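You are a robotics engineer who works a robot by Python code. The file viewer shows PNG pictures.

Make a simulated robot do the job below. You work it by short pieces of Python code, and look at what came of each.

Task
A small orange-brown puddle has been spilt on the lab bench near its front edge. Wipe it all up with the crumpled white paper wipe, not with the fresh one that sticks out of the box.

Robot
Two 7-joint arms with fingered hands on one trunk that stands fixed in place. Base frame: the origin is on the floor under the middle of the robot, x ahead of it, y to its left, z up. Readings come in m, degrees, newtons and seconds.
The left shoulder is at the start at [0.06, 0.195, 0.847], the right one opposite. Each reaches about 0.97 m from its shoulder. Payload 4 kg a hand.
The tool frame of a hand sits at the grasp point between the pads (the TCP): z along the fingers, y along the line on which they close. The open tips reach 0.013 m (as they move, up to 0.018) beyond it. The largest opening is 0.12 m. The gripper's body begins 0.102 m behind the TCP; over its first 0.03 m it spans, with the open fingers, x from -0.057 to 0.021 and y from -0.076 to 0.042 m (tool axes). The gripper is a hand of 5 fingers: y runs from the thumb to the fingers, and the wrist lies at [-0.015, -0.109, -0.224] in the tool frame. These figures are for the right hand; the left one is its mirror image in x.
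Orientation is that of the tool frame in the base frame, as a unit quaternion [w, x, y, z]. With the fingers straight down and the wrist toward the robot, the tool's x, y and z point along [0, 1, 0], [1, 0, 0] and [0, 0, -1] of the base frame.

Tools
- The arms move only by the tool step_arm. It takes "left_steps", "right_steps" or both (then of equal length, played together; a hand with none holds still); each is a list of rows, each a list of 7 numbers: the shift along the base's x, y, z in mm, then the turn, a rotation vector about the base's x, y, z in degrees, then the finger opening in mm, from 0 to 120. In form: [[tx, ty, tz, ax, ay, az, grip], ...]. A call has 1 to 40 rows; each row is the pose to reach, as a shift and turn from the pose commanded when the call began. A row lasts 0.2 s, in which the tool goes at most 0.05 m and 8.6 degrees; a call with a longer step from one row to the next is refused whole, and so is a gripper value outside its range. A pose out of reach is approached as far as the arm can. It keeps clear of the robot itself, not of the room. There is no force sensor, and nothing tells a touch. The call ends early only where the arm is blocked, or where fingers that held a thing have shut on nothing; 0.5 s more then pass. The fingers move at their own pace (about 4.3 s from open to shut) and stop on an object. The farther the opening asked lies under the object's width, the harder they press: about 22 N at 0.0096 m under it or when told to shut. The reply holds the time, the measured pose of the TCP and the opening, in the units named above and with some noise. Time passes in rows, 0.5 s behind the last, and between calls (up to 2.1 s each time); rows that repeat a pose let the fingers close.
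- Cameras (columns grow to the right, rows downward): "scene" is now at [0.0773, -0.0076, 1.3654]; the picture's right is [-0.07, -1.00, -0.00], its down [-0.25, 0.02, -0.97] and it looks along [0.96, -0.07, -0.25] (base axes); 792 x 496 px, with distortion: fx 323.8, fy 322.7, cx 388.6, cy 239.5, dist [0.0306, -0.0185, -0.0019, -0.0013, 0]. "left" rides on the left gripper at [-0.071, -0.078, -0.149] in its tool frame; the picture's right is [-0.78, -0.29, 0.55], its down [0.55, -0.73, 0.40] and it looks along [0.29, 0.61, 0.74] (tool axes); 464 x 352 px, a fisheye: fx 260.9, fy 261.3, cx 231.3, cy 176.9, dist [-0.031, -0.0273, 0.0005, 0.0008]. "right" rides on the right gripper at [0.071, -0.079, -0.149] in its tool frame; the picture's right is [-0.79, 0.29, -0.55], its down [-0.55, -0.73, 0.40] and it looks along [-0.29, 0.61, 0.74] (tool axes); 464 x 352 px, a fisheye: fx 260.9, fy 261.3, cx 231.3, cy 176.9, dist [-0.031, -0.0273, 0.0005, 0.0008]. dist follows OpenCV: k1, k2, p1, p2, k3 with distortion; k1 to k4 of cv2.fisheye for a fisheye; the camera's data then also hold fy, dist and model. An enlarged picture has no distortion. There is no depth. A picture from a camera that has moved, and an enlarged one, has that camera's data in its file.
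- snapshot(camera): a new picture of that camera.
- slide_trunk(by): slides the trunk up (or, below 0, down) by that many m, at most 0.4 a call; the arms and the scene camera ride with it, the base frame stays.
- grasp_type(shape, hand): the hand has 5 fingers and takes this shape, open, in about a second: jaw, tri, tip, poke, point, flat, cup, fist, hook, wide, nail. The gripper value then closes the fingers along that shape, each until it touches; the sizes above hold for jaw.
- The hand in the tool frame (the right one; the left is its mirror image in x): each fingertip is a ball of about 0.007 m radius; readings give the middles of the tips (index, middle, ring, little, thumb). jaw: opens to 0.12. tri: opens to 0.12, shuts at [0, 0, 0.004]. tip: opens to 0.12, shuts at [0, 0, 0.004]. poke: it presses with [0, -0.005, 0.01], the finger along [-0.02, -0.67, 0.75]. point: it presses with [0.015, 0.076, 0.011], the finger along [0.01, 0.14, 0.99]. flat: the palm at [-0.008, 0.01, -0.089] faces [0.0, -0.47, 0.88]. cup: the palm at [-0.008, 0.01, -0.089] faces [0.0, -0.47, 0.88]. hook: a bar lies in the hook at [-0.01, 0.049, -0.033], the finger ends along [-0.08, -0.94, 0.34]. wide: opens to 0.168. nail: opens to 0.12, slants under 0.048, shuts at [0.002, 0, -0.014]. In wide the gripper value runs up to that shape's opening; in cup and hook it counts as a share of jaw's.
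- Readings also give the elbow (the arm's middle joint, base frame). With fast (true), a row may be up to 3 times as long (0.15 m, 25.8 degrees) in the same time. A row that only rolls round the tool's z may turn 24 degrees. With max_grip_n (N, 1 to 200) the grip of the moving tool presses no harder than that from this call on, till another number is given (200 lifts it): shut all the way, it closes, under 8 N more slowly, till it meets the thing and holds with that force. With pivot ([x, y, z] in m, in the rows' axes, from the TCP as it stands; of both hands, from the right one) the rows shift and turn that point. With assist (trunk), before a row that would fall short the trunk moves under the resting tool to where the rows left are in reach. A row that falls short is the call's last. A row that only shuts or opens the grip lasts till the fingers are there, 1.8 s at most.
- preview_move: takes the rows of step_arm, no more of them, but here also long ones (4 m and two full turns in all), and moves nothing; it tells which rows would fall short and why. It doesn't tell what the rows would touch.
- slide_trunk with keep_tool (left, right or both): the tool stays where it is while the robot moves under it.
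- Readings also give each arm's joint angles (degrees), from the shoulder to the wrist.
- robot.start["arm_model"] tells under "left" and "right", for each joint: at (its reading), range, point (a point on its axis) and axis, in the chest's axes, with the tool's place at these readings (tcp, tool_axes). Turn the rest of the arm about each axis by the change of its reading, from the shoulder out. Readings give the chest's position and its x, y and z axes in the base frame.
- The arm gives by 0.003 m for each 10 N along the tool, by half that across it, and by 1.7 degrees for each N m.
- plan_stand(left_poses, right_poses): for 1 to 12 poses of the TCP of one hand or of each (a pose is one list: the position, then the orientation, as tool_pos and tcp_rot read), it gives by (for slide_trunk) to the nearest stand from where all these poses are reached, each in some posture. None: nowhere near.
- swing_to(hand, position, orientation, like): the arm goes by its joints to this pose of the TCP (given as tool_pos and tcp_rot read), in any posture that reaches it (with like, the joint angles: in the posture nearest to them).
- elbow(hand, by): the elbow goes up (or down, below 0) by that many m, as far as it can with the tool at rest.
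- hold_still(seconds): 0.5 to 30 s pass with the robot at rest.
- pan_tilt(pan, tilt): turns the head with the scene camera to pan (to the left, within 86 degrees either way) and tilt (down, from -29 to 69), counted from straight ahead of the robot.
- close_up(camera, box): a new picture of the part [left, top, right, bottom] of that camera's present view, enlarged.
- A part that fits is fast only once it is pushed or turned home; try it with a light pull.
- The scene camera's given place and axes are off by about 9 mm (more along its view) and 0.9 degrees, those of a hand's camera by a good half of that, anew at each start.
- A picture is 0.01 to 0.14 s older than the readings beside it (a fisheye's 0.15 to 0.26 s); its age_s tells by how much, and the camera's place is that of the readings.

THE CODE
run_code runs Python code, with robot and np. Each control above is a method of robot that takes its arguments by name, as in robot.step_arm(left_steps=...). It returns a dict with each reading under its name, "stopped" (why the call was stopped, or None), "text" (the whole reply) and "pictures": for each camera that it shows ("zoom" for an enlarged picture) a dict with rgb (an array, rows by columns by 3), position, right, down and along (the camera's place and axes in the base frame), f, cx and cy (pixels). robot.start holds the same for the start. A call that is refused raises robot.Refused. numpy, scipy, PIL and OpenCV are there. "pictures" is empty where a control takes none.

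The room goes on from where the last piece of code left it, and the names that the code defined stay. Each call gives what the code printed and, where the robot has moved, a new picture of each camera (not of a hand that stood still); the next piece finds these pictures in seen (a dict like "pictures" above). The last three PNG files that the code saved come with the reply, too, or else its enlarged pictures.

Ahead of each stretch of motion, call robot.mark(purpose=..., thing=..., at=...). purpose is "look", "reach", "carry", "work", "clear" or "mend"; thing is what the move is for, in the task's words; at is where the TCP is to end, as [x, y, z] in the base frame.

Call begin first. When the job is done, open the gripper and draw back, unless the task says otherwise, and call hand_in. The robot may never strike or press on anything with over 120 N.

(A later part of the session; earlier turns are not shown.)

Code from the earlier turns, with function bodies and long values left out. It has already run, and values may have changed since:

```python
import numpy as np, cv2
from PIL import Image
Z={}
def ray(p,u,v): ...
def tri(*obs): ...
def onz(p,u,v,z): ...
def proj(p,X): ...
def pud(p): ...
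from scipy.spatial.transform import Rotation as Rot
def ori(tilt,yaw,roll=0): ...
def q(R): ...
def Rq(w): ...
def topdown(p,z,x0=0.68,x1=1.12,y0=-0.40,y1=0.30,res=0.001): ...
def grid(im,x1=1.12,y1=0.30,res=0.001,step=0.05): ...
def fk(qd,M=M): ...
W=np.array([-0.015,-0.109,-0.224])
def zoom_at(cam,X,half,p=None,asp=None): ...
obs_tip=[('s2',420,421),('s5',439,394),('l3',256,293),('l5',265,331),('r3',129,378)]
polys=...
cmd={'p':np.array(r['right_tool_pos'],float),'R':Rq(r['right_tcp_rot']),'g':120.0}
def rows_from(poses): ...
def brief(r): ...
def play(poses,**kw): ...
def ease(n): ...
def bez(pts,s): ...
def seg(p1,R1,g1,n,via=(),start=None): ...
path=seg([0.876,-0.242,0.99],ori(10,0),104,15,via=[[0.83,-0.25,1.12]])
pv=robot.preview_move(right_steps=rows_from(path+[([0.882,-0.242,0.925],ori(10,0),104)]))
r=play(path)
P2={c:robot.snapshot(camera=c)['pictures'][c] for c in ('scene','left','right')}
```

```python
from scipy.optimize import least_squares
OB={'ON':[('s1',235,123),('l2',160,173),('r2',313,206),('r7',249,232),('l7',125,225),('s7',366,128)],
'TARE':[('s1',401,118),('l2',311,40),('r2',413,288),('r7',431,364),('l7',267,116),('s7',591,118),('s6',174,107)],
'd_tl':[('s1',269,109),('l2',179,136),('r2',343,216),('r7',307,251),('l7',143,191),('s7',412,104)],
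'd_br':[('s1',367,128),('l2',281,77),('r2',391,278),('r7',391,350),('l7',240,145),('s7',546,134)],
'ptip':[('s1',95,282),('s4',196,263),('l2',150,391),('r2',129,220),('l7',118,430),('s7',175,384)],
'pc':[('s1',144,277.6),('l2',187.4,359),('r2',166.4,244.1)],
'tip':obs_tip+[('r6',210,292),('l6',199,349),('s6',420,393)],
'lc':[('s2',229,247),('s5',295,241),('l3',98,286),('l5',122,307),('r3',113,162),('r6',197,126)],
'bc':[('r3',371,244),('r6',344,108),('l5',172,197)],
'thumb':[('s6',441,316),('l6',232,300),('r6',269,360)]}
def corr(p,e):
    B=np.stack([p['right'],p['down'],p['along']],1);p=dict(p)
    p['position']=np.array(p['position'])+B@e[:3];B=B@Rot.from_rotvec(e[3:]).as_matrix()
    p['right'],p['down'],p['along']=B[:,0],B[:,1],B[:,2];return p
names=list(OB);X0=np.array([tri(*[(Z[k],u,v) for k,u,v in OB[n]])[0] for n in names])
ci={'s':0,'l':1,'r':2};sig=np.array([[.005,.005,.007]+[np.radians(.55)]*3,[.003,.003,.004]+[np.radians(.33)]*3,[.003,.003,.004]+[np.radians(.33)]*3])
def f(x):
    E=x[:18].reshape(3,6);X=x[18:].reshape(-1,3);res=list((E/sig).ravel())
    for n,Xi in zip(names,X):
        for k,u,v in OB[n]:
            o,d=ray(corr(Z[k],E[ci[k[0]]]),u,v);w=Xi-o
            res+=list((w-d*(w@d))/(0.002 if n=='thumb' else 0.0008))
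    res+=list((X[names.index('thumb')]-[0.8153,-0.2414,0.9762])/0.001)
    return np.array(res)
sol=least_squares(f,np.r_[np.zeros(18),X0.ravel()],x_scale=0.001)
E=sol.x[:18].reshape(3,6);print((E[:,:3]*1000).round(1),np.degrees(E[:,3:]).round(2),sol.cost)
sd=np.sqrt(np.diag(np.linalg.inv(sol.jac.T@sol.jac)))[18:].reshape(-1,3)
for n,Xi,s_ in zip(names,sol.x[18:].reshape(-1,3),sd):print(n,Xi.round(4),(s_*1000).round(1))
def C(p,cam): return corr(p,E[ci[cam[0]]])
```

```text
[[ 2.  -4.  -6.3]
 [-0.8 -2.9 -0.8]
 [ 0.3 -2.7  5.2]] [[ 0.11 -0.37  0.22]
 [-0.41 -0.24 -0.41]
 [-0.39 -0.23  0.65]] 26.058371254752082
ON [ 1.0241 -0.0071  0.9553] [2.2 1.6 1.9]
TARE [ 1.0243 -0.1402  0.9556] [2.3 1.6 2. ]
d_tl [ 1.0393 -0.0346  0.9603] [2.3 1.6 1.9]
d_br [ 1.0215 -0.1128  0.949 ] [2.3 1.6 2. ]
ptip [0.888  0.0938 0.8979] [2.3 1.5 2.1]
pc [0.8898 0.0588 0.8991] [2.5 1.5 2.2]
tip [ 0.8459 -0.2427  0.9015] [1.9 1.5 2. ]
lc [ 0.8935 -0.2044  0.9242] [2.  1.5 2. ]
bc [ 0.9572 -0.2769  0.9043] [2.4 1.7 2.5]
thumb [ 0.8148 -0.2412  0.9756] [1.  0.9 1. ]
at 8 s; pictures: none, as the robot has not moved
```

```python
from scipy.ndimage import gaussian_filter
tipX=sol.x[18:].reshape(-1,3)[names.index('tip')]
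ks=['s2','s5','l3','l5','r3','r6'];A={}
for k in ks:
    p=C(Z[k],k);d=[]
    for n in ('tip','lc'):
        Xi=sol.x[18:].reshape(-1,3)[names.index(n)]
        for kk,u,v in OB[n]:
            if kk==k:d.append(np.array([u,v])-proj(p,Xi)[0])
    d=np.mean(d,0);p['cx']+=d[0];p['cy']+=d[1];A[k]=p
polys['r6']=[(197,125),(213,116),(228,95),(250,86),(270,62),(286,56),(297,70),(308,92),(325,99),(329,111),(344,108),(349,130),(368,152),(371,175),(359,185),(350,230),(333,290),(320,330),(293,297),(245,270),(225,272),(210,293),(200,260),(196,200)]
xs=np.arange(0.97,0.83,-0.001);ys=np.arange(-0.19,-0.31,-0.001);Y,X=np.meshgrid(ys,xs);zz=np.arange(0.90,0.965,0.001);SC=[];IN=[]
MS={}
for k in ks:
    m=np.zeros(A[k]['rgb'].shape[:2],np.uint8);cv2.fillPoly(m,[np.array(polys[k],np.int32)],1);MS[k]=cv2.dilate(m,np.ones((5,5)))
for z in zz:
    P=np.stack([X.ravel(),Y.ravel(),np.full(X.size,z)],1);I=[];ins=np.ones(X.shape,bool)
    for k in ks:
        uv=proj(A[k],P).reshape(X.shape+(2,)).astype(np.float32)
        im=cv2.remap(A[k]['rgb'][...,2].astype(np.float32),uv[...,0],uv[...,1],cv2.INTER_LINEAR)
        ins&=cv2.remap(MS[k],uv[...,0],uv[...,1],cv2.INTER_NEAREST)>0
        a=im-gaussian_filter(im,5);a/=np.sqrt(gaussian_filter(a*a,5)+4);I.append(a)
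    I=np.array(I);SC.append(gaussian_filter(I.mean(0)**2-I.var(0),3));IN.append(ins)
SC=np.array(SC);IN=np.array(IN);SC[~IN]=-9;Hm=(zz[SC.argmax(0)]-0.90)*1000;Hv=(np.where(IN,zz[:,None,None],0.9).max(0)-0.9)*1000
print('      ',' '.join('%3d'%round(-y*1000) for y in ys[::7]))
for i in range(0,len(xs),6):print('%.3f '%xs[i],' '.join('%3d'%h for h in Hm[i,::7]),' | ',' '.join('%2d'%h for h in Hv[i,::7]))
```

```text
190 197 204 211 218 225 232 239 246 253 260 267 274 281 288 295 302 309
0.970    0   0   0   0   0   0   0   0   0   0   0   0   0   0   0   0   0   0  |   0  0  0  0  0  0  0  0  0  0  0  0  0  0  0  0  0  0
0.964    0   0   0   0   0   0   0   0   2   0   0   0   0   0   0   0   0   0  |   0  0  0  0  0  0  0  7  2  0  0  0  0  0  0  0  0  0
0.958    0   0   0   0   0   0   0   2   0   3   2   0   0   0   0   0   0   0  |   0  0  0  0  0  0  0 12  7  3  3  0  0  0  0  0  0  0
0.952    0   0   0   0   0   0   8   6   2   7  11   0   6   0   0   0   0   0  |   0  0  0  0  0  0 22 17 13  9 11  5  6  4  0  0  0  0
0.946    0   0   0   0   0   0  26   0   5  12   0   2   1   3   0   0   0   0  |   0  0  0  0  0  0 26 23 18 16 16 10 11  8  4  0  0  0
0.940    0   0   0   0   0  25  29  28  16  16   2   6   4   6   4   0   0   0  |   0  0  0  0  0 26 30 28 24 21 19 15 16 13  9  0  0  0
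0.934    0   0   0   0   0  27  31  32  26   6  22   0   0   0   0   0   0   0  |   0  0  0  0  0 29 34 33 28 26 25 21 20 19 14  0  0  0
0.928    0   0   0   0  13  29  34  34  32   2   6   0   0   0  13   0   0   0  |   0  0  0  0 13 31 37 35 32 31 29 26 26 25 19  0  0  0
0.922    0   0   0   0  21  31  28  36  35   9  11  22   0  27  18   0   0   0  |   0  0  0  0 21 34 40 38 36 35 34 32 31 30 25  0  0  0
0.916    0   0   0   0  24  30  31  38  38  36  15  26  15  30  20   0   0   0  |   0  0  0  0 24 37 42 41 40 39 38 37 36 34 27  0  0  0
0.910    0   0   0  20  28  33  34  35  40  39  32  29  35  31  19   0   0   0  |   0  0  0 20 28 41 45 44 43 43 42 41 40 35 28  0  0  0
0.904    0   0   0  25  31  37  37  38  41  43  43  40  39  22  22   0   0   0  |   0  0  0 25 31 44 48 46 46 47 46 45 43 36 22  0  0  0
0.898    0   0   0  29  33  34  37  40  44  46  46  44  41  25   0   0   0   0  |   0  0  0 30 35 48 51 49 50 50 48 47 45 33  0  0  0  0
0.892    0   0  25  29  31  37  39  40  48  48  48  46  29  27   0   0   0   0  |   0  0 26 34 40 52 53 52 53 53 51 50 45 34  0  0  0  0
0.886    0   0   0  31  34  40  41  43  48  47  40  46  32  29   0   0   0   0  |   0  0  0 39 44 55 56 55 56 55 54 51 44 33  0  0  0  0
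0.880    0   0   0  35  27  29  39  28  50  26  14  37  34   0   0   0   0   0  |   0  0  0 43 49 59 58 58 59 58 57 50 43  0  0  0  0  0
0.874    0   0   0  28  27  33  37  29  24  31  44  41  36   0   0   0   0   0  |   0  0  0 47 54 62 62 62 62 61 57 50 43  0  0  0  0  0
0.868    0   0   0  44  26  35  36  29  17  37  13  43  38   0   0   0   0   0  |   0  0  0 52 58 64 64 64 64 63 56 49 42  0  0  0  0  0
0.862    0   0   0  55  25  15  36  25  18  12  16  43  40   0   0   0   0   0  |   0  0  0 56 63 64 64 64 64 62 56 49 42  0  0  0  0  0
0.856    0   0   0  59  34  18  14  25   1  15  36  43  34   0   0   0   0   0  |   0  0  0 60 64 64 64 64 64 62 55 48 41  0  0  0  0  0
0.850    0   0   0   0  43  40  11   4  64  22  38  43  34   0   0   0   0   0  |   0  0  0  0 64 64 64 64 64 61 54 47 40  0  0  0  0  0
0.844    0   0   0   0  64  44  30  19  64  48  42  31  34   0   0   0   0   0  |   0  0  0  0 64 64 64 64 64 60 53 46 39  0  0  0  0  0
0.838    0   0   0   0  64  44  33  57  64  60  47  42   0   0   0   0   0   0  |   0  0  0  0 64 64 64 64 64 60 53 46  0  0  0  0  0  0
0.832    0   0   0   0   0  59   0   0   0   0   0   0   0   0   0   0   0   0  |   0  0  0  0  0 63  0  0  0  0  0  0  0  0  0  0  0  0
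at 8 s; pictures: none, as the robot has not moved
```

```python
G=[0.896,-0.246,0.929];RG=ori(12,0)
path=seg(G,RG,104,6)
print(robot.preview_move(right_steps=rows_from(path))['text'])
robot.mark(purpose='reach',thing='crumpled white paper wipe',at=G)
r=play(path+[(G,RG,56),(G,RG,14),(G,RG,0),(G,RG,0)],max_grip_n=15)
def look(X,hr=90,hl=36,hs=60,cams=('right','left','scene')):
    global PP,ZZ
    PP={c:robot.snapshot(camera=c)['pictures'][c] for c in ('scene','left','right')}
    ZZ={c:zoom_at(c,X,{'right':hr,'left':hl,'scene':hs}[c],PP[c]) for c in cams}
look(G)
```

```text
every row is in reach
right fingertips at the last pose, as now bent (base frame): [[0.954, -0.239, 0.937], [0.954, -0.256, 0.937], [0.953, -0.272, 0.942], [0.952, -0.288, 0.957], [0.836, -0.246, 0.913]]
t 11.5 stopped None pos [0.8947, -0.2432, 0.929] err mm [-1.3  2.8  0. ] rot err [-0.1   0.22  0.15] grip 0.0185
 joints [-2.8, 59.1, -2.6, 51.0, -33.4, 23.5, 18.3] chest [0.002, 0.0002, 1.0462]
 tips [[0.9066, -0.2377, 0.9291], [0.9109, -0.2541, 0.9292], [0.9107, -0.2708, 0.933], [0.9091, -0.2865, 0.9473], [0.8916, -0.2431, 0.9281]]
at 12 s; pictures: scene, right, 048_zoom.png, 049_zoom.png, 050_zoom.png
```

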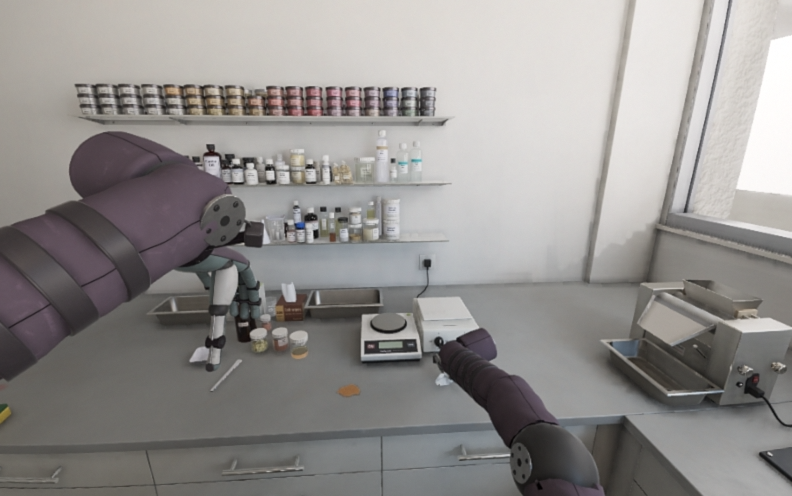

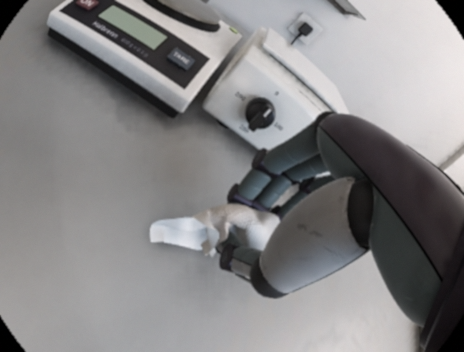

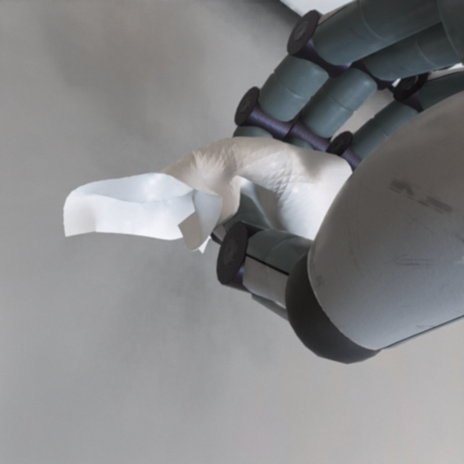

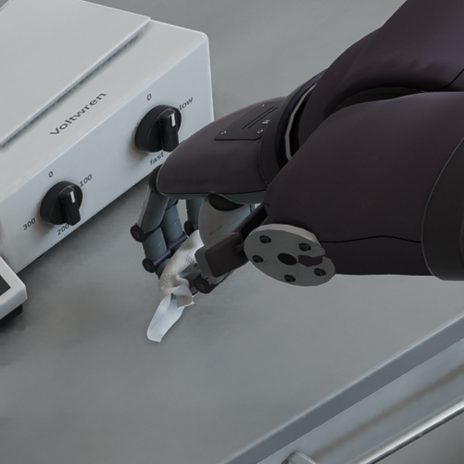

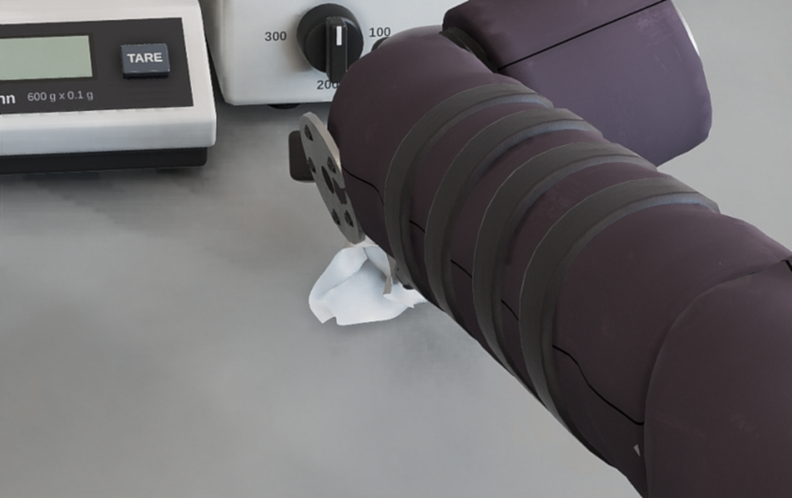

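```python
s=robot.snapshot(camera='right');print(s['text'])
print(tri((C(ZZ['right'],'r'),66,236),(C(ZZ['left'],'l'),160,341),(C(ZZ['scene'],'s'),323,322)))
print(tri((C(ZZ['right'],'r'),203,252),(C(ZZ['left'],'l'),194,304),(C(ZZ['scene'],'s'),389,293)))
za=zoom_at('left',[0.895,-0.23,0.92],16,PP['left']);zb=zoom_at('scene',[0.895,-0.23,0.92],25,PP['scene']);zc=zoom_at('right',[0.895,-0.225,0.92],60,PP['right'])
```

```text
taken
(array([ 0.8653, -0.2005,  0.9234]), [1.2, 0.8, 1.7])
(array([ 0.8718, -0.2322,  0.9327]), [3.9, 1.9, 3.0])
at 12 s; pictures: 053_zoom.png, 054_zoom.png, 055_zoom.png
```

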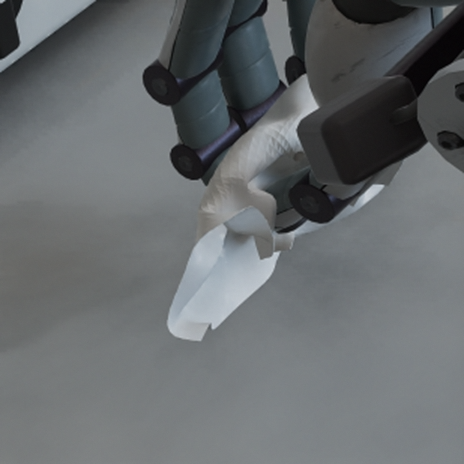

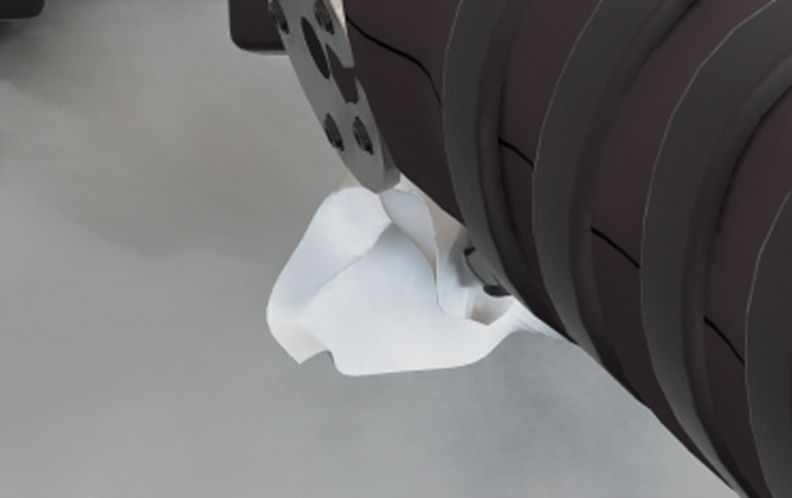

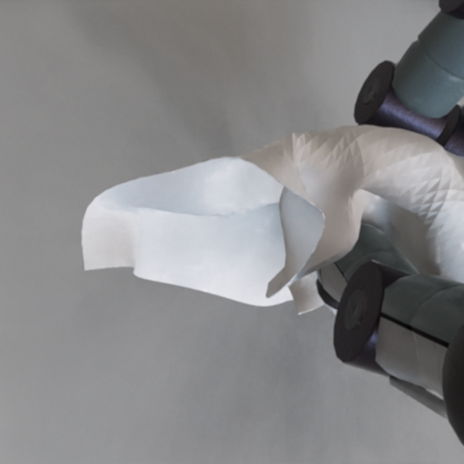

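```python
Rm=Rq(r['right_tcp_rot']);pm=np.array(r['right_tool_pos'])
cl,cs,cr=C(za,'l'),C(zb,'s'),C(zc,'r')
pts={'thumbknuckle':tri((cl,309,205),(cr,357,312)),'indexknuckle':tri((cl,185,162),(cr,373,92)),
'flapcorner':tri((cl,200,341),(cs,301,364),(cr,85,270)),
'notch':tri((cl,213,329),(cs,338,374),(cr,134,274)),
'tipA':tri((cl,292,250),(cs,489,326),(cr,300,315)),
'tipB':tri((cl,261,259),(cs,438,311),(cr,268,297))}
TP={}
for k,(X,e) in pts.items():
    TP[k]=Rm.inv().apply(X-pm);print(k,X,e,'tool',TP[k].round(4),[ (t,ori(t,17).apply(TP[k]).round(3).tolist()) for t in (25,30,35)])
# lower edge of flap
for uv in [(400,372),(460,367),(490,350)]:
    best=min([(sum(tri((cs,*uv),(cr,u,v))[1]),u,v) for u,v in zip(np.linspace(134,292,60),np.interp(np.linspace(134,292,60),[134,200,260,292],[274,289,305,300]))])
    X=tri((cs,*uv),(cr,best[1],best[2]))[0];print(best,X,ori(30,17).apply(Rm.inv().apply(X-pm)).round(3))
for t in (26,30,34):
  for P_ in ([0.90,0.09,0.92],[0.92,0.08,0.92],[0.93,0.07,0.92]):
    print(t,P_,round(np.linalg.norm(np.array(P_)+ori(t,17).apply(W)-[0.061,-0.1945,1.047]),3),robot.preview_move(right_steps=rows_from([(P_,ori(t,17),0)]))['text'][:70].replace('\n',' '))
```

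```text
thumbknuckle [ 0.8762 -0.2408  0.9398] [0.1, 0.1] tool [ 0.0024 -0.0159 -0.0144] [(25, [-0.02, -0.004, 0.006]), (30, [-0.021, -0.004, 0.004]), (35, [-0.021, -0.004, 0.003])]
indexknuckle [ 0.9197 -0.2314  0.9442] [0.1, 0.1] tool [ 0.0117  0.0276 -0.0098] [(25, [0.017, 0.017, 0.021]), (30, [0.015, 0.017, 0.022]), (35, [0.013, 0.016, 0.024])]
flapcorner [ 0.8705 -0.2     0.9201] [0.6, 0.7, 0.4] tool [ 0.0433 -0.0254  0.0037] [(25, [-0.033, 0.035, -0.014]), (30, [-0.032, 0.036, -0.016]), (35, [-0.03, 0.036, -0.018])]
notch [ 0.879  -0.2099  0.9109] [1.1, 1.3, 0.8] tool [ 0.0334 -0.019   0.0145] [(25, [-0.02, 0.029, -0.021]), (30, [-0.019, 0.029, -0.022]), (35, [-0.017, 0.03, -0.023])]
tipA [ 0.8854 -0.2418  0.9149] [0.8, 1.0, 1.0] tool [ 0.0014 -0.012   0.0119] [(25, [-0.006, -0.0, -0.016]), (30, [-0.005, 0.0, -0.016]), (35, [-0.003, 0.001, -0.017])]
tipB [ 0.8822 -0.2306  0.922 ] [0.9, 1.4, 1.3] tool [ 0.0126 -0.0136  0.0043] [(25, [-0.014, 0.009, -0.01]), (30, [-0.013, 0.009, -0.011]), (35, [-0.012, 0.01, -0.011])]
(0.2, np.float64(192.91525423728814), np.float64(287.3898305084746)) [ 0.8887 -0.2242  0.9018] [-0.003  0.019 -0.028]
(0.2, np.float64(246.47457627118644), np.float64(301.39322033898304)) [ 0.8945 -0.2379  0.8974] [ 0.008  0.008 -0.03 ]
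(0.0, np.float64(281.2881355932203), np.float64(301.6737288135593)) [ 0.8977 -0.245   0.8986] [ 0.012  0.002 -0.028]
26 [0.9, 0.09, 0.92] 0.69 every row is in reach right fingertips at the last pose, as now bent (
26 [0.92, 0.08, 0.92] 0.706 every row is in reach right fingertips at the last pose, as now bent (
26 [0.93, 0.07, 0.92] 0.713 every row is in reach right fingertips at the last pose, as now bent (
30 [0.9, 0.09, 0.92] 0.679 every row is in reach right fingertips at the last pose, as now bent (
30 [0.92, 0.08, 0.92] 0.695 every row is in reach right fingertips at the last pose, as now bent (
30 [0.93, 0.07, 0.92] 0.702 every row is in reach right fingertips at the last pose, as now bent (
34 [0.9, 0.09, 0.92] 0.67 every row is in reach right fingertips at the last pose, as now bent (
34 [0.92, 0.08, 0.92] 0.686 every row is in reach right fingertips at the last pose, as now bent (
34 [0.93, 0.07, 0.92] 0.693 every row is in reach right fingertips at the last pose, as now bent (
at 12 s; pictures: scene, right
```

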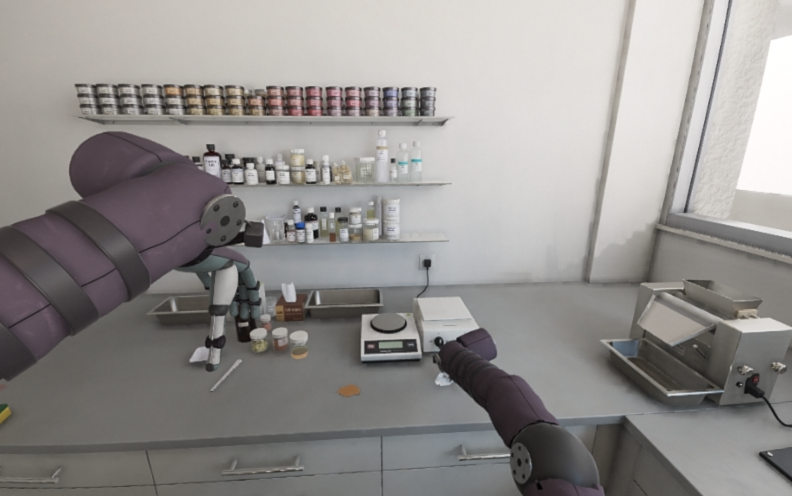

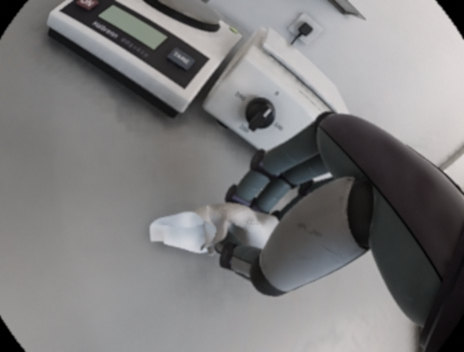

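```python
RW=ori(28,16)
T1=[0.893,-0.005,0.945]
path=seg(T1,RW,0,14,via=[[0.888,-0.24,1.0],[0.885,-0.08,0.985]])
print(robot.preview_move(right_steps=rows_from(path))['text'])
robot.mark(purpose='carry',thing='crumpled white paper wipe',at=T1)
r=play(path)
look([0.89,0.025,0.92],hr=110,hl=30,hs=50)
```

```text
every row is in reach
right fingertips at the last pose, as now bent (base frame): [[0.901, 0.004, 0.947], [0.902, -0.013, 0.947], [0.904, -0.029, 0.948], [0.904, -0.046, 0.963], [0.89, -0.004, 0.944]]
t 15.8 stopped None pos [0.8911, -0.0031, 0.9481] err mm [-1.9  1.9  3.1] rot err [-0.2  -0.22  0.03] grip 0.0
 joints [-30.3, 64.5, -28.5, 65.4, -24.5, -7.2, 29.6] chest [0.0025, 0.0012, 1.0489]
 tips [[0.8999, 0.0068, 0.9477], [0.9005, -0.0121, 0.9471], [0.9004, -0.028, 0.9494], [0.9002, -0.0448, 0.9641], [0.8898, -0.0023, 0.9452]]
at 16 s; pictures: scene, right, 071_zoom.png, 072_zoom.png, 073_zoom.png
```

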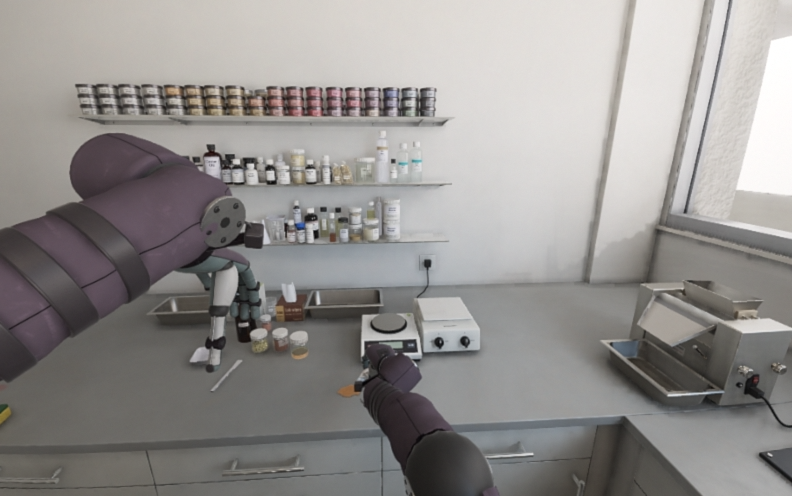

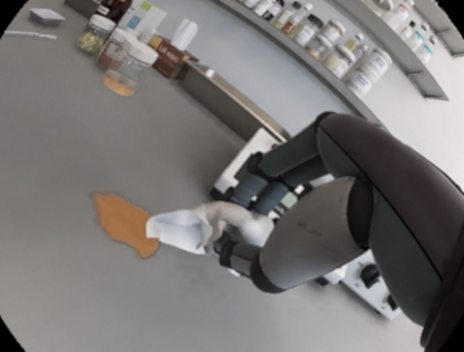

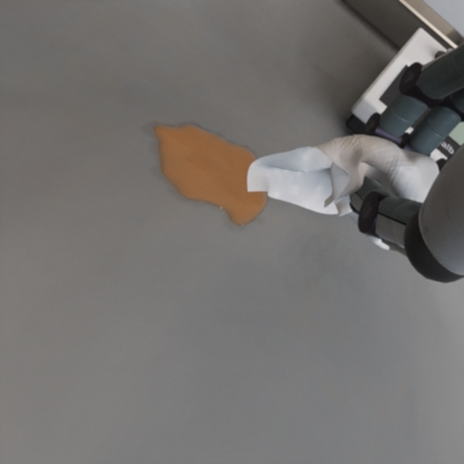

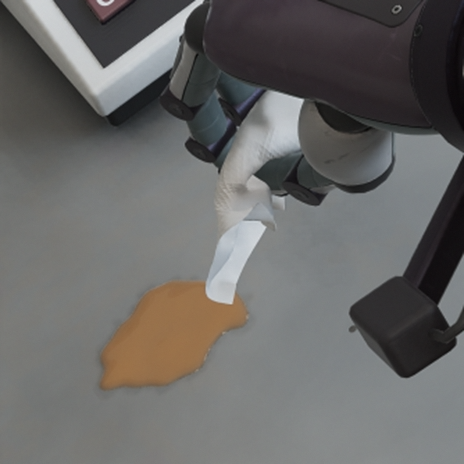

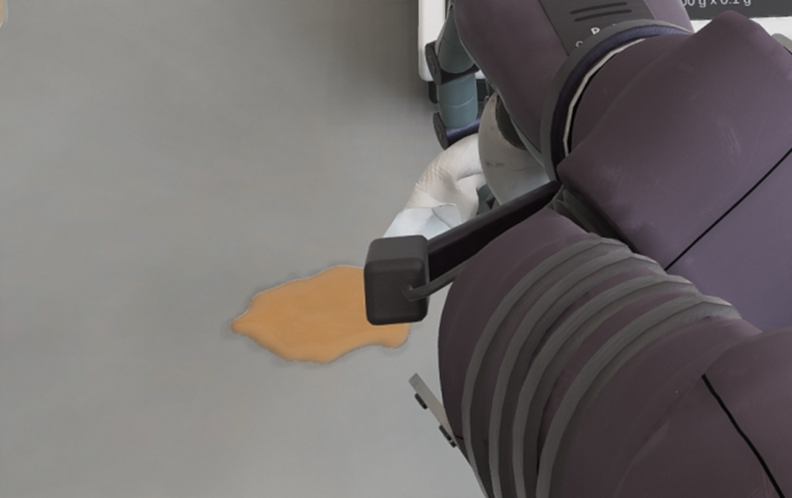

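```python
print('ptip',tri((C(ZZ['right'],'r'),155,126),(C(ZZ['left'],'l'),102,387),(C(ZZ['scene'],'s'),231,326)))
ZB=0.899
def tdz(p,cam,z=ZB):
    return topdown(C(p,cam),z,0.81,0.97,-0.05,0.15,0.0004)
def pmask(im):
    im=im.astype(int);return (im[...,0]-im[...,2])>30
def tdshow(name='td.png',cams=('right','left')):
    ims=[tdz(ZZ[c],c) for c in cams]
    for c,im in zip(cams,ims):
        m=pmask(im);rr,cc=np.nonzero(m)
        if len(rr):print(c,'area cm2',round(m.sum()*0.0016,2),'x',round(0.97-rr.max()*.0004,4),round(0.97-rr.min()*.0004,4),'y',round(0.15-cc.max()*.0004,4),round(0.15-cc.min()*.0004,4))
    Image.fromarray(np.hstack([grid(i,0.97,0.15,0.0004,0.02) for i in ims])).save(name)
tdshow()
```

```text
ptip (array([0.8859, 0.0937, 0.8992]), [0.4, 1.0, 0.6])
right area cm2 21.22 x 0.8656 0.9164 y 0.0276 0.0932
left area cm2 22.2 x 0.8644 0.9152 y 0.028 0.0944
at 16 s; pictures: td.png
```

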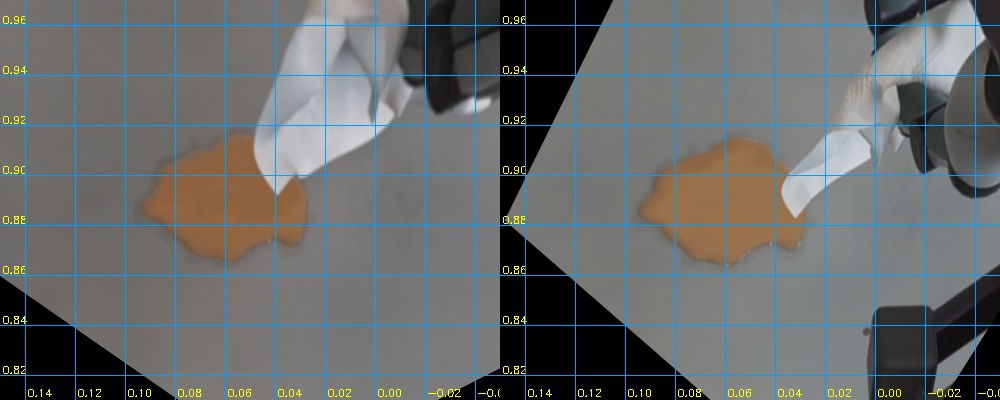

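```python
def lin(p0,p1,n,R=None,g=0):
    return [(np.array(p0)+(np.array(p1)-np.array(p0))*i/n,R or RW,g) for i in range(1,n+1)]
A1=[0.900,0.008,0.9135];A2=[0.900,0.045,0.9135]
path=[(bez([cmd['p'],[0.899,-0.004,0.915],A1],s),RW,0) for s in np.arange(1,7)/6]+lin(A1,A2,8)
robot.mark(purpose='work',thing='orange-brown puddle',at=A2)
r=play(path)
look([0.89,0.05,0.905],hr=80,hl=26,cams=('right','left'))
for c in ZZ: Image.fromarray(ZZ[c]['rgb']).save('z_%s.png'%c)
tdshow()
```

```text
t 19.0 stopped None pos [0.897, 0.0465, 0.9151] err mm [-3.   1.5  1.6] rot err [-0.25 -0.29 -0.08] grip 0.0
 joints [-33.4, 73.7, -33.0, 57.2, -18.4, -5.4, 31.5] chest [0.0022, 0.0013, 1.049]
 tips [[0.9058, 0.0564, 0.9147], [0.9064, 0.0375, 0.9141], [0.9063, 0.0216, 0.9165], [0.906, 0.0047, 0.9312], [0.8957, 0.0473, 0.9122]]
right area cm2 15.95 x 0.8664 0.9136 y 0.0264 0.0924
left area cm2 8.73 x 0.8648 0.904 y 0.0344 0.0888
at 19 s; pictures: scene, right, z_right.png, z_left.png, td.png
```

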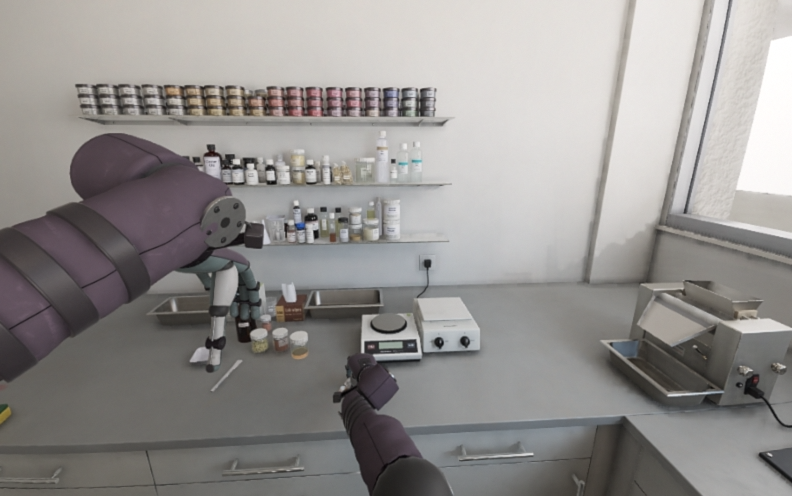

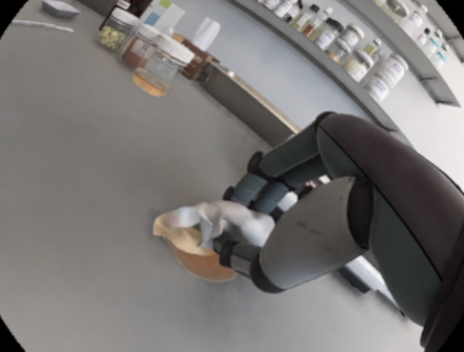

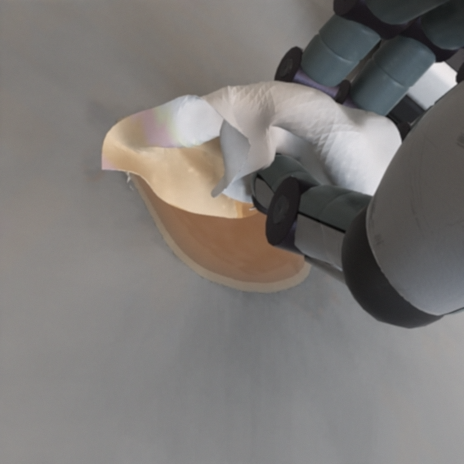

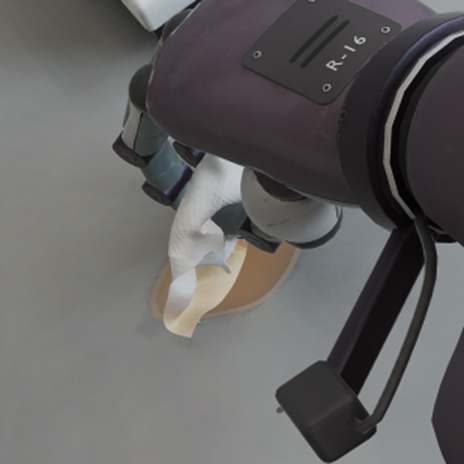

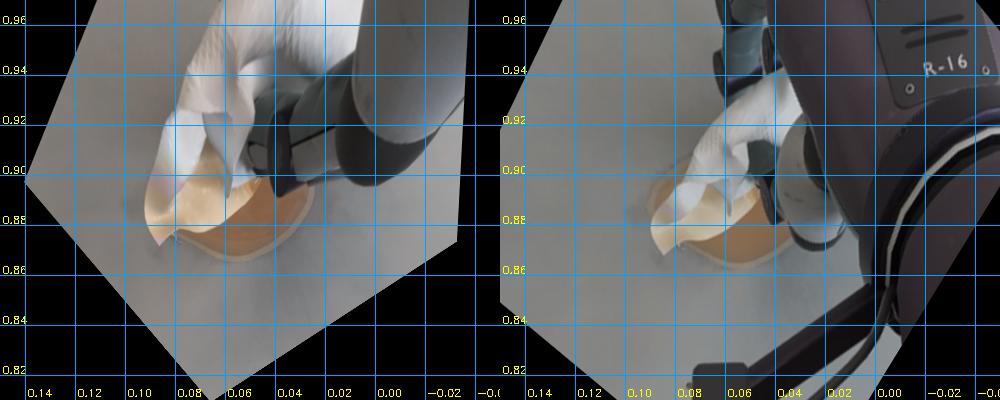

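```python
zc_=0.9125
path=lin(A2,[0.900,0.066,zc_],3)
cx,cy,ax_,ay_=0.898,0.046,0.021,0.032
th=np.linspace(0.15,2*np.pi,27)
path+=[([cx-ax_*np.sin(t),cy+ay_*np.cos(t),zc_],RW,0) for t in th]
print(robot.preview_move(right_steps=rows_from(path))['text'][:40])
robot.mark(purpose='work',thing='orange-brown puddle',at=[float(v) for v in path[-1][0]])
r=play(path)
def look2(X=[0.89,0.05,0.905],hr=90,hl=26):
    look(X,hr=hr,hl=hl,cams=('right','left'))
    for c in ZZ: Image.fromarray(ZZ[c]['rgb']).save('z_%s.png'%c)
    tdshow()
look2()
```

```text
every row is in reach
right fingertips a
t 25.3 stopped None pos [0.8956, 0.0794, 0.9131] err mm [-2.4  1.4  0.6] rot err [-0.2  -0.22  0.03] grip 0.0
 joints [-36.0, 77.3, -36.0, 53.6, -16.5, -3.2, 34.3] chest [0.0023, 0.0015, 1.049]
 tips [[0.9044, 0.0893, 0.9127], [0.905, 0.0704, 0.9121], [0.9049, 0.0545, 0.9144], [0.9047, 0.0377, 0.9291], [0.8943, 0.0802, 0.9102]]
right area cm2 34.61 x 0.856 0.9484 y -0.0108 0.1272
left area cm2 10.31 x 0.858 0.9148 y 0.05 0.1264
at 25 s; pictures: scene, right, z_right.png, z_left.png, td.png
```

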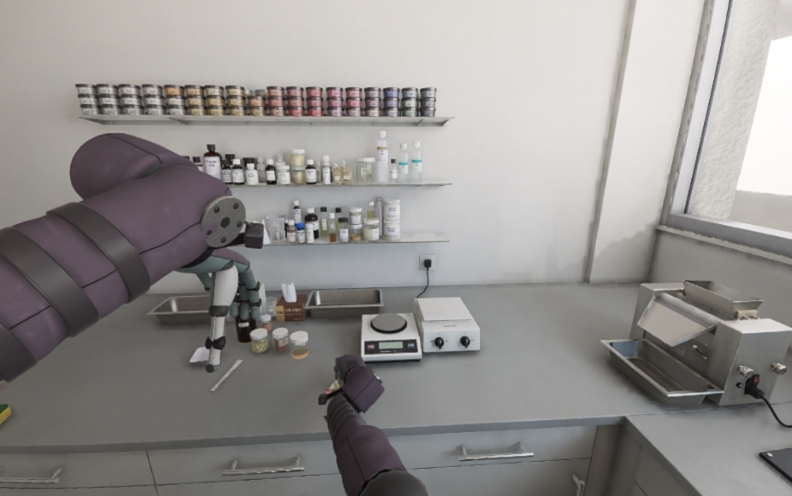

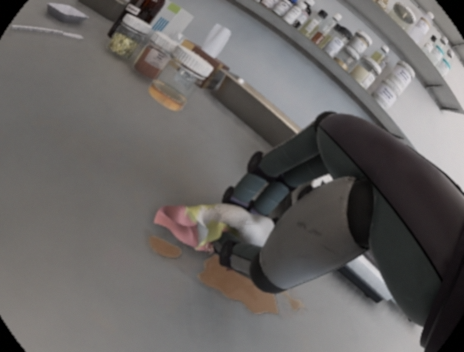

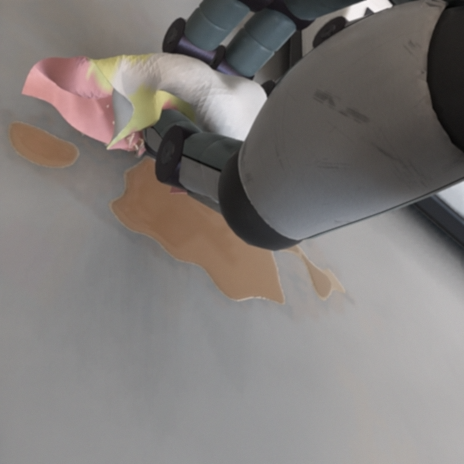

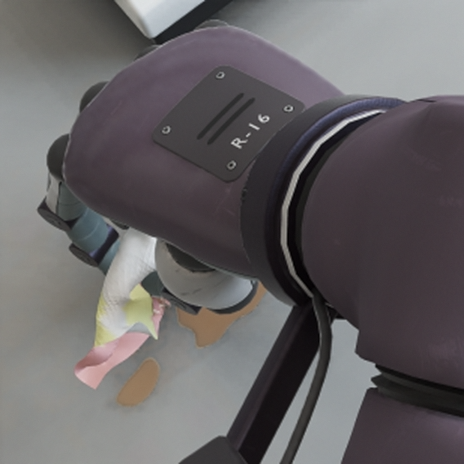

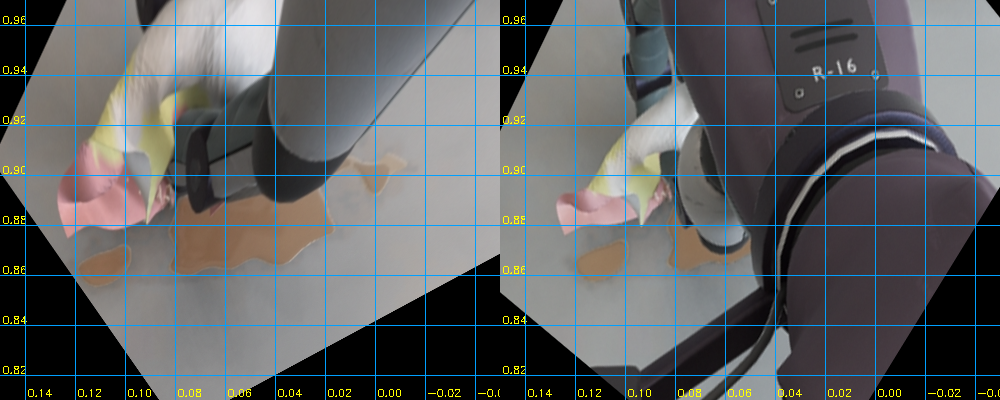

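```python
za=zoom_at('right',[0.89,0.085,0.91],60,PP['right']);zb=zoom_at('left',[0.89,0.085,0.91],14,PP['left']);zc=zoom_at('right',[0.885,0.03,0.90],60,PP['right'])
```

```text
at 25 s; pictures: 090_zoom.png, 091_zoom.png, 092_zoom.png
```

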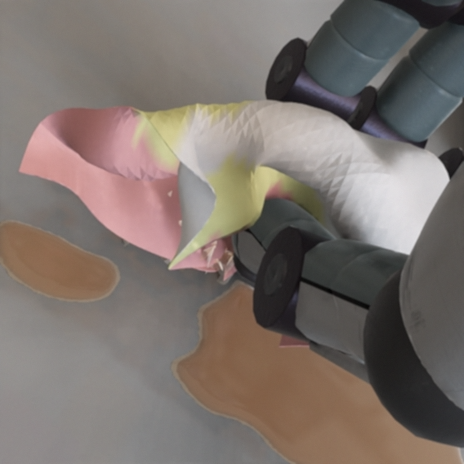

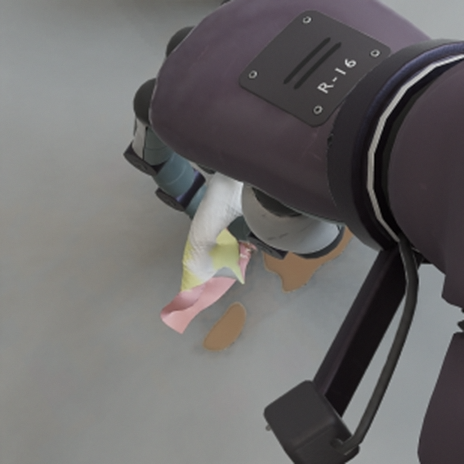

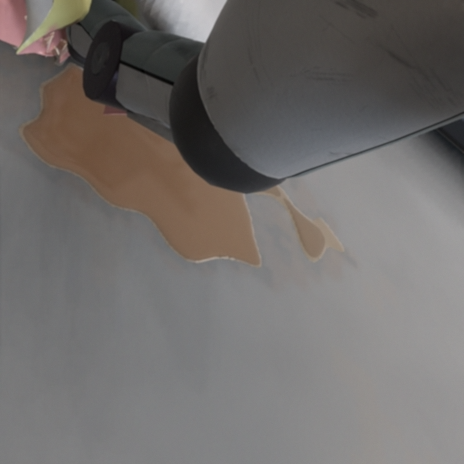

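```python
print('corner',tri((C(za,'r'),20,171),(C(zb,'l'),182,334)),'tipB',tri((C(za,'r'),168,268),(C(zb,'l'),244,283)))
old=dict(ZZ)
robot.mark(purpose='work',thing='orange-brown puddle',at=[float(v) for v in cmd['p']])
r=robot.hold_still(seconds=3);brief(r)
look2()
```

```text
corner (array([0.8777, 0.1237, 0.8967]), [0.5, 0.5]) tipB (array([0.8763, 0.0928, 0.9027]), [0.7, 0.7])
t 28.3 stopped None pos [0.8956, 0.0795, 0.9132] err mm [-2.4  1.5  0.7] rot err [-0.2  -0.22  0.03] grip 0.0
 joints [-36.0, 77.2, -36.0, 53.6, -16.5, -3.2, 34.3] chest [0.0024, 0.0014, 1.049]
 tips [[0.9044, 0.0894, 0.9128], [0.905, 0.0705, 0.9122], [0.9049, 0.0546, 0.9145], [0.9047, 0.0378, 0.9292], [0.8943, 0.0803, 0.9103]]
right area cm2 43.47 x 0.8596 0.97 y -0.01 0.1264
left area cm2 13.21 x 0.8588 0.936 y 0.0676 0.1264
at 28 s; pictures: scene, z_right.png, z_left.png, td.png
```

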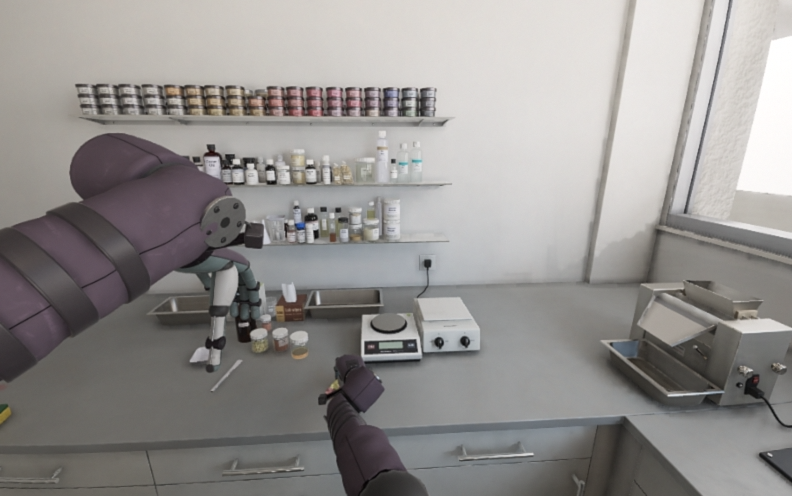

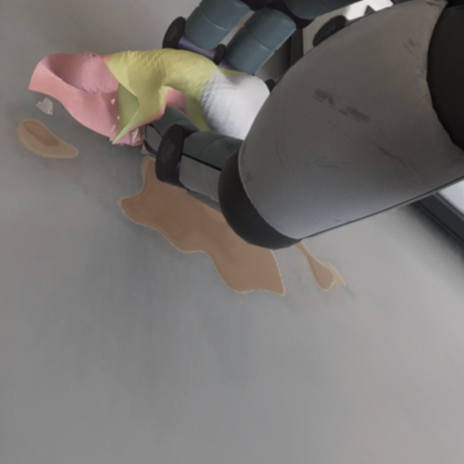

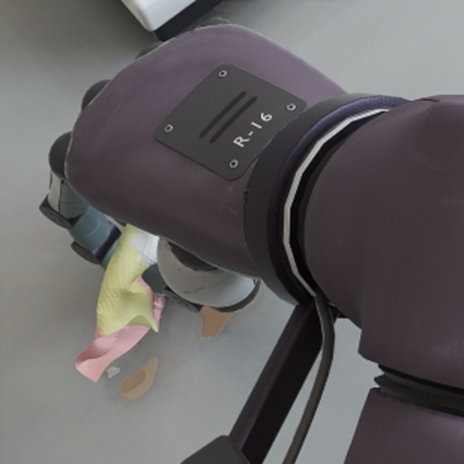

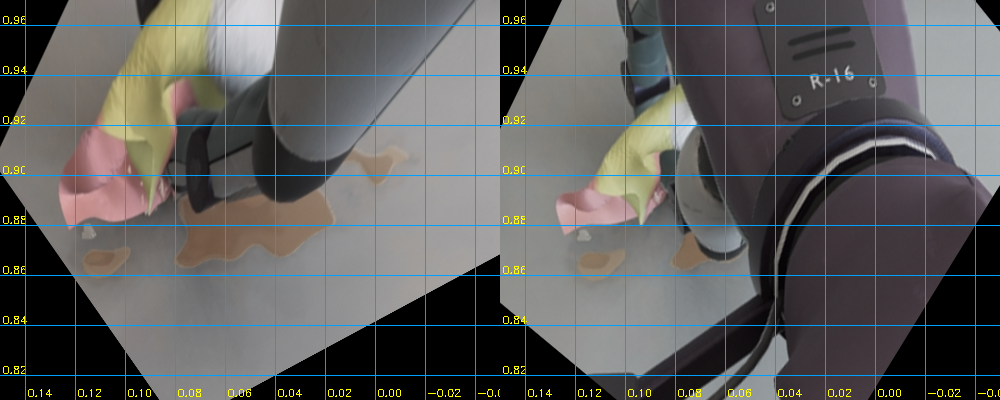

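```python
B1=[0.878,0.084,zc_];B2=[0.880,0.034,zc_]
path=seg(B1,RW,0,8)+lin(B1,B2,28)
robot.mark(purpose='work',thing='orange-brown puddle',at=B2)
r=play(path)
look2([0.89,0.06,0.905])
```

```text
t 35.9 stopped None pos [0.8766, 0.0357, 0.9124] err mm [-3.4  1.7 -0.1] rot err [-0.2  -0.22  0.03] grip 0.0
 joints [-36.8, 70.6, -36.4, 66.4, -16.9, -10.4, 32.0] chest [0.0025, 0.0006, 1.0456]
 tips [[0.8854, 0.0456, 0.912], [0.886, 0.0267, 0.9114], [0.8859, 0.0108, 0.9137], [0.8857, -0.006, 0.9284], [0.8753, 0.0365, 0.9095]]
right area cm2 44.59 x 0.8604 0.97 y 0.0012 0.1256
left area cm2 24.97 x 0.8592 0.9168 y 0.0232 0.1276
at 36 s; pictures: scene, right, z_right.png, z_left.png, td.png
```

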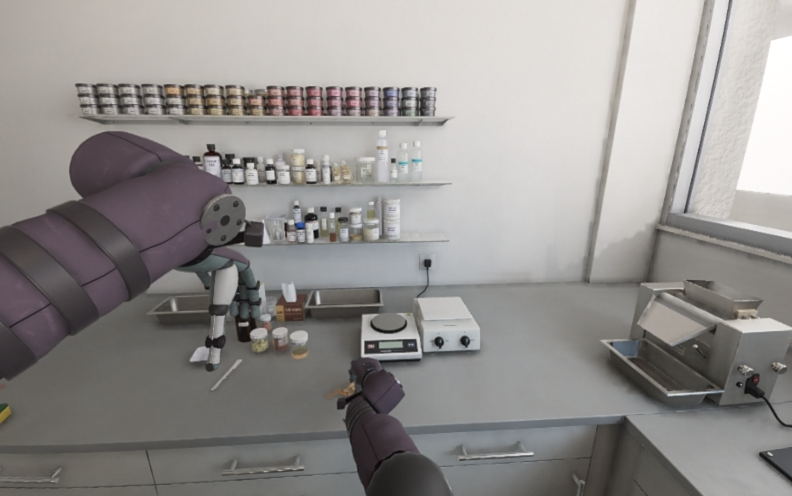

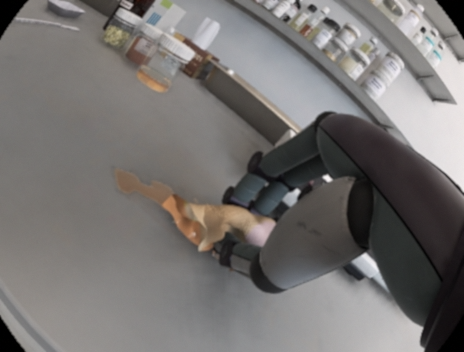

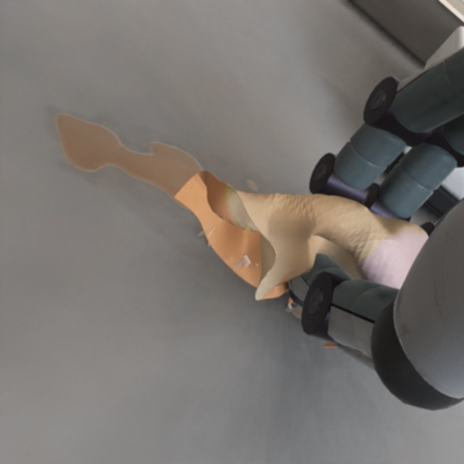

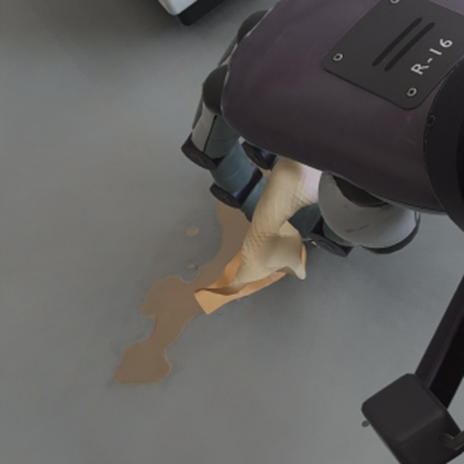

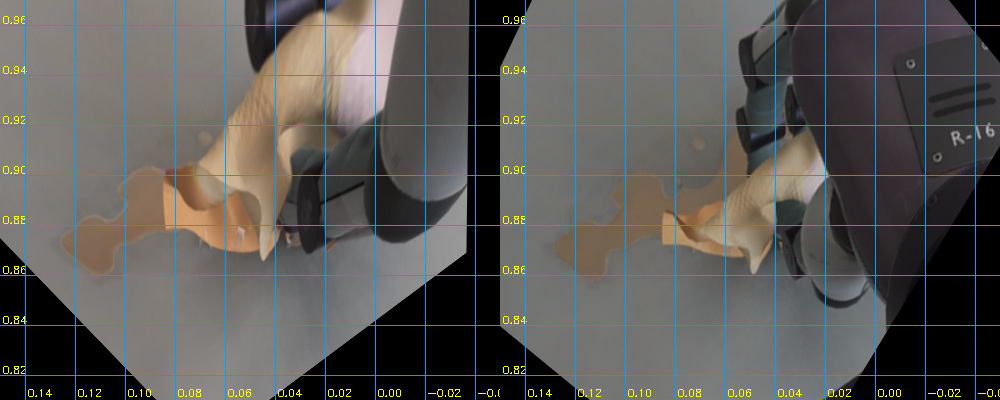

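```python
old=dict(ZZ)
r=robot.hold_still(seconds=10);brief(r)
look2([0.89,0.06,0.905])
```

```text
t 45.9 stopped None pos [0.8765, 0.0356, 0.9126] err mm [-3.5  1.6  0.1] rot err [-0.2  -0.22  0.03] grip 0.0
 joints [-36.9, 70.6, -36.4, 66.4, -16.9, -10.4, 32.0] chest [0.0025, 0.0006, 1.0456]
 tips [[0.8853, 0.0455, 0.9122], [0.8859, 0.0266, 0.9116], [0.8858, 0.0107, 0.9139], [0.8856, -0.0061, 0.9286], [0.8752, 0.0364, 0.9097]]
right area cm2 53.38 x 0.8616 0.97 y -0.0108 0.1276
left area cm2 25.03 x 0.8588 0.918 y 0.0192 0.1284
at 46 s; pictures: scene, z_right.png, z_left.png, td.png
```

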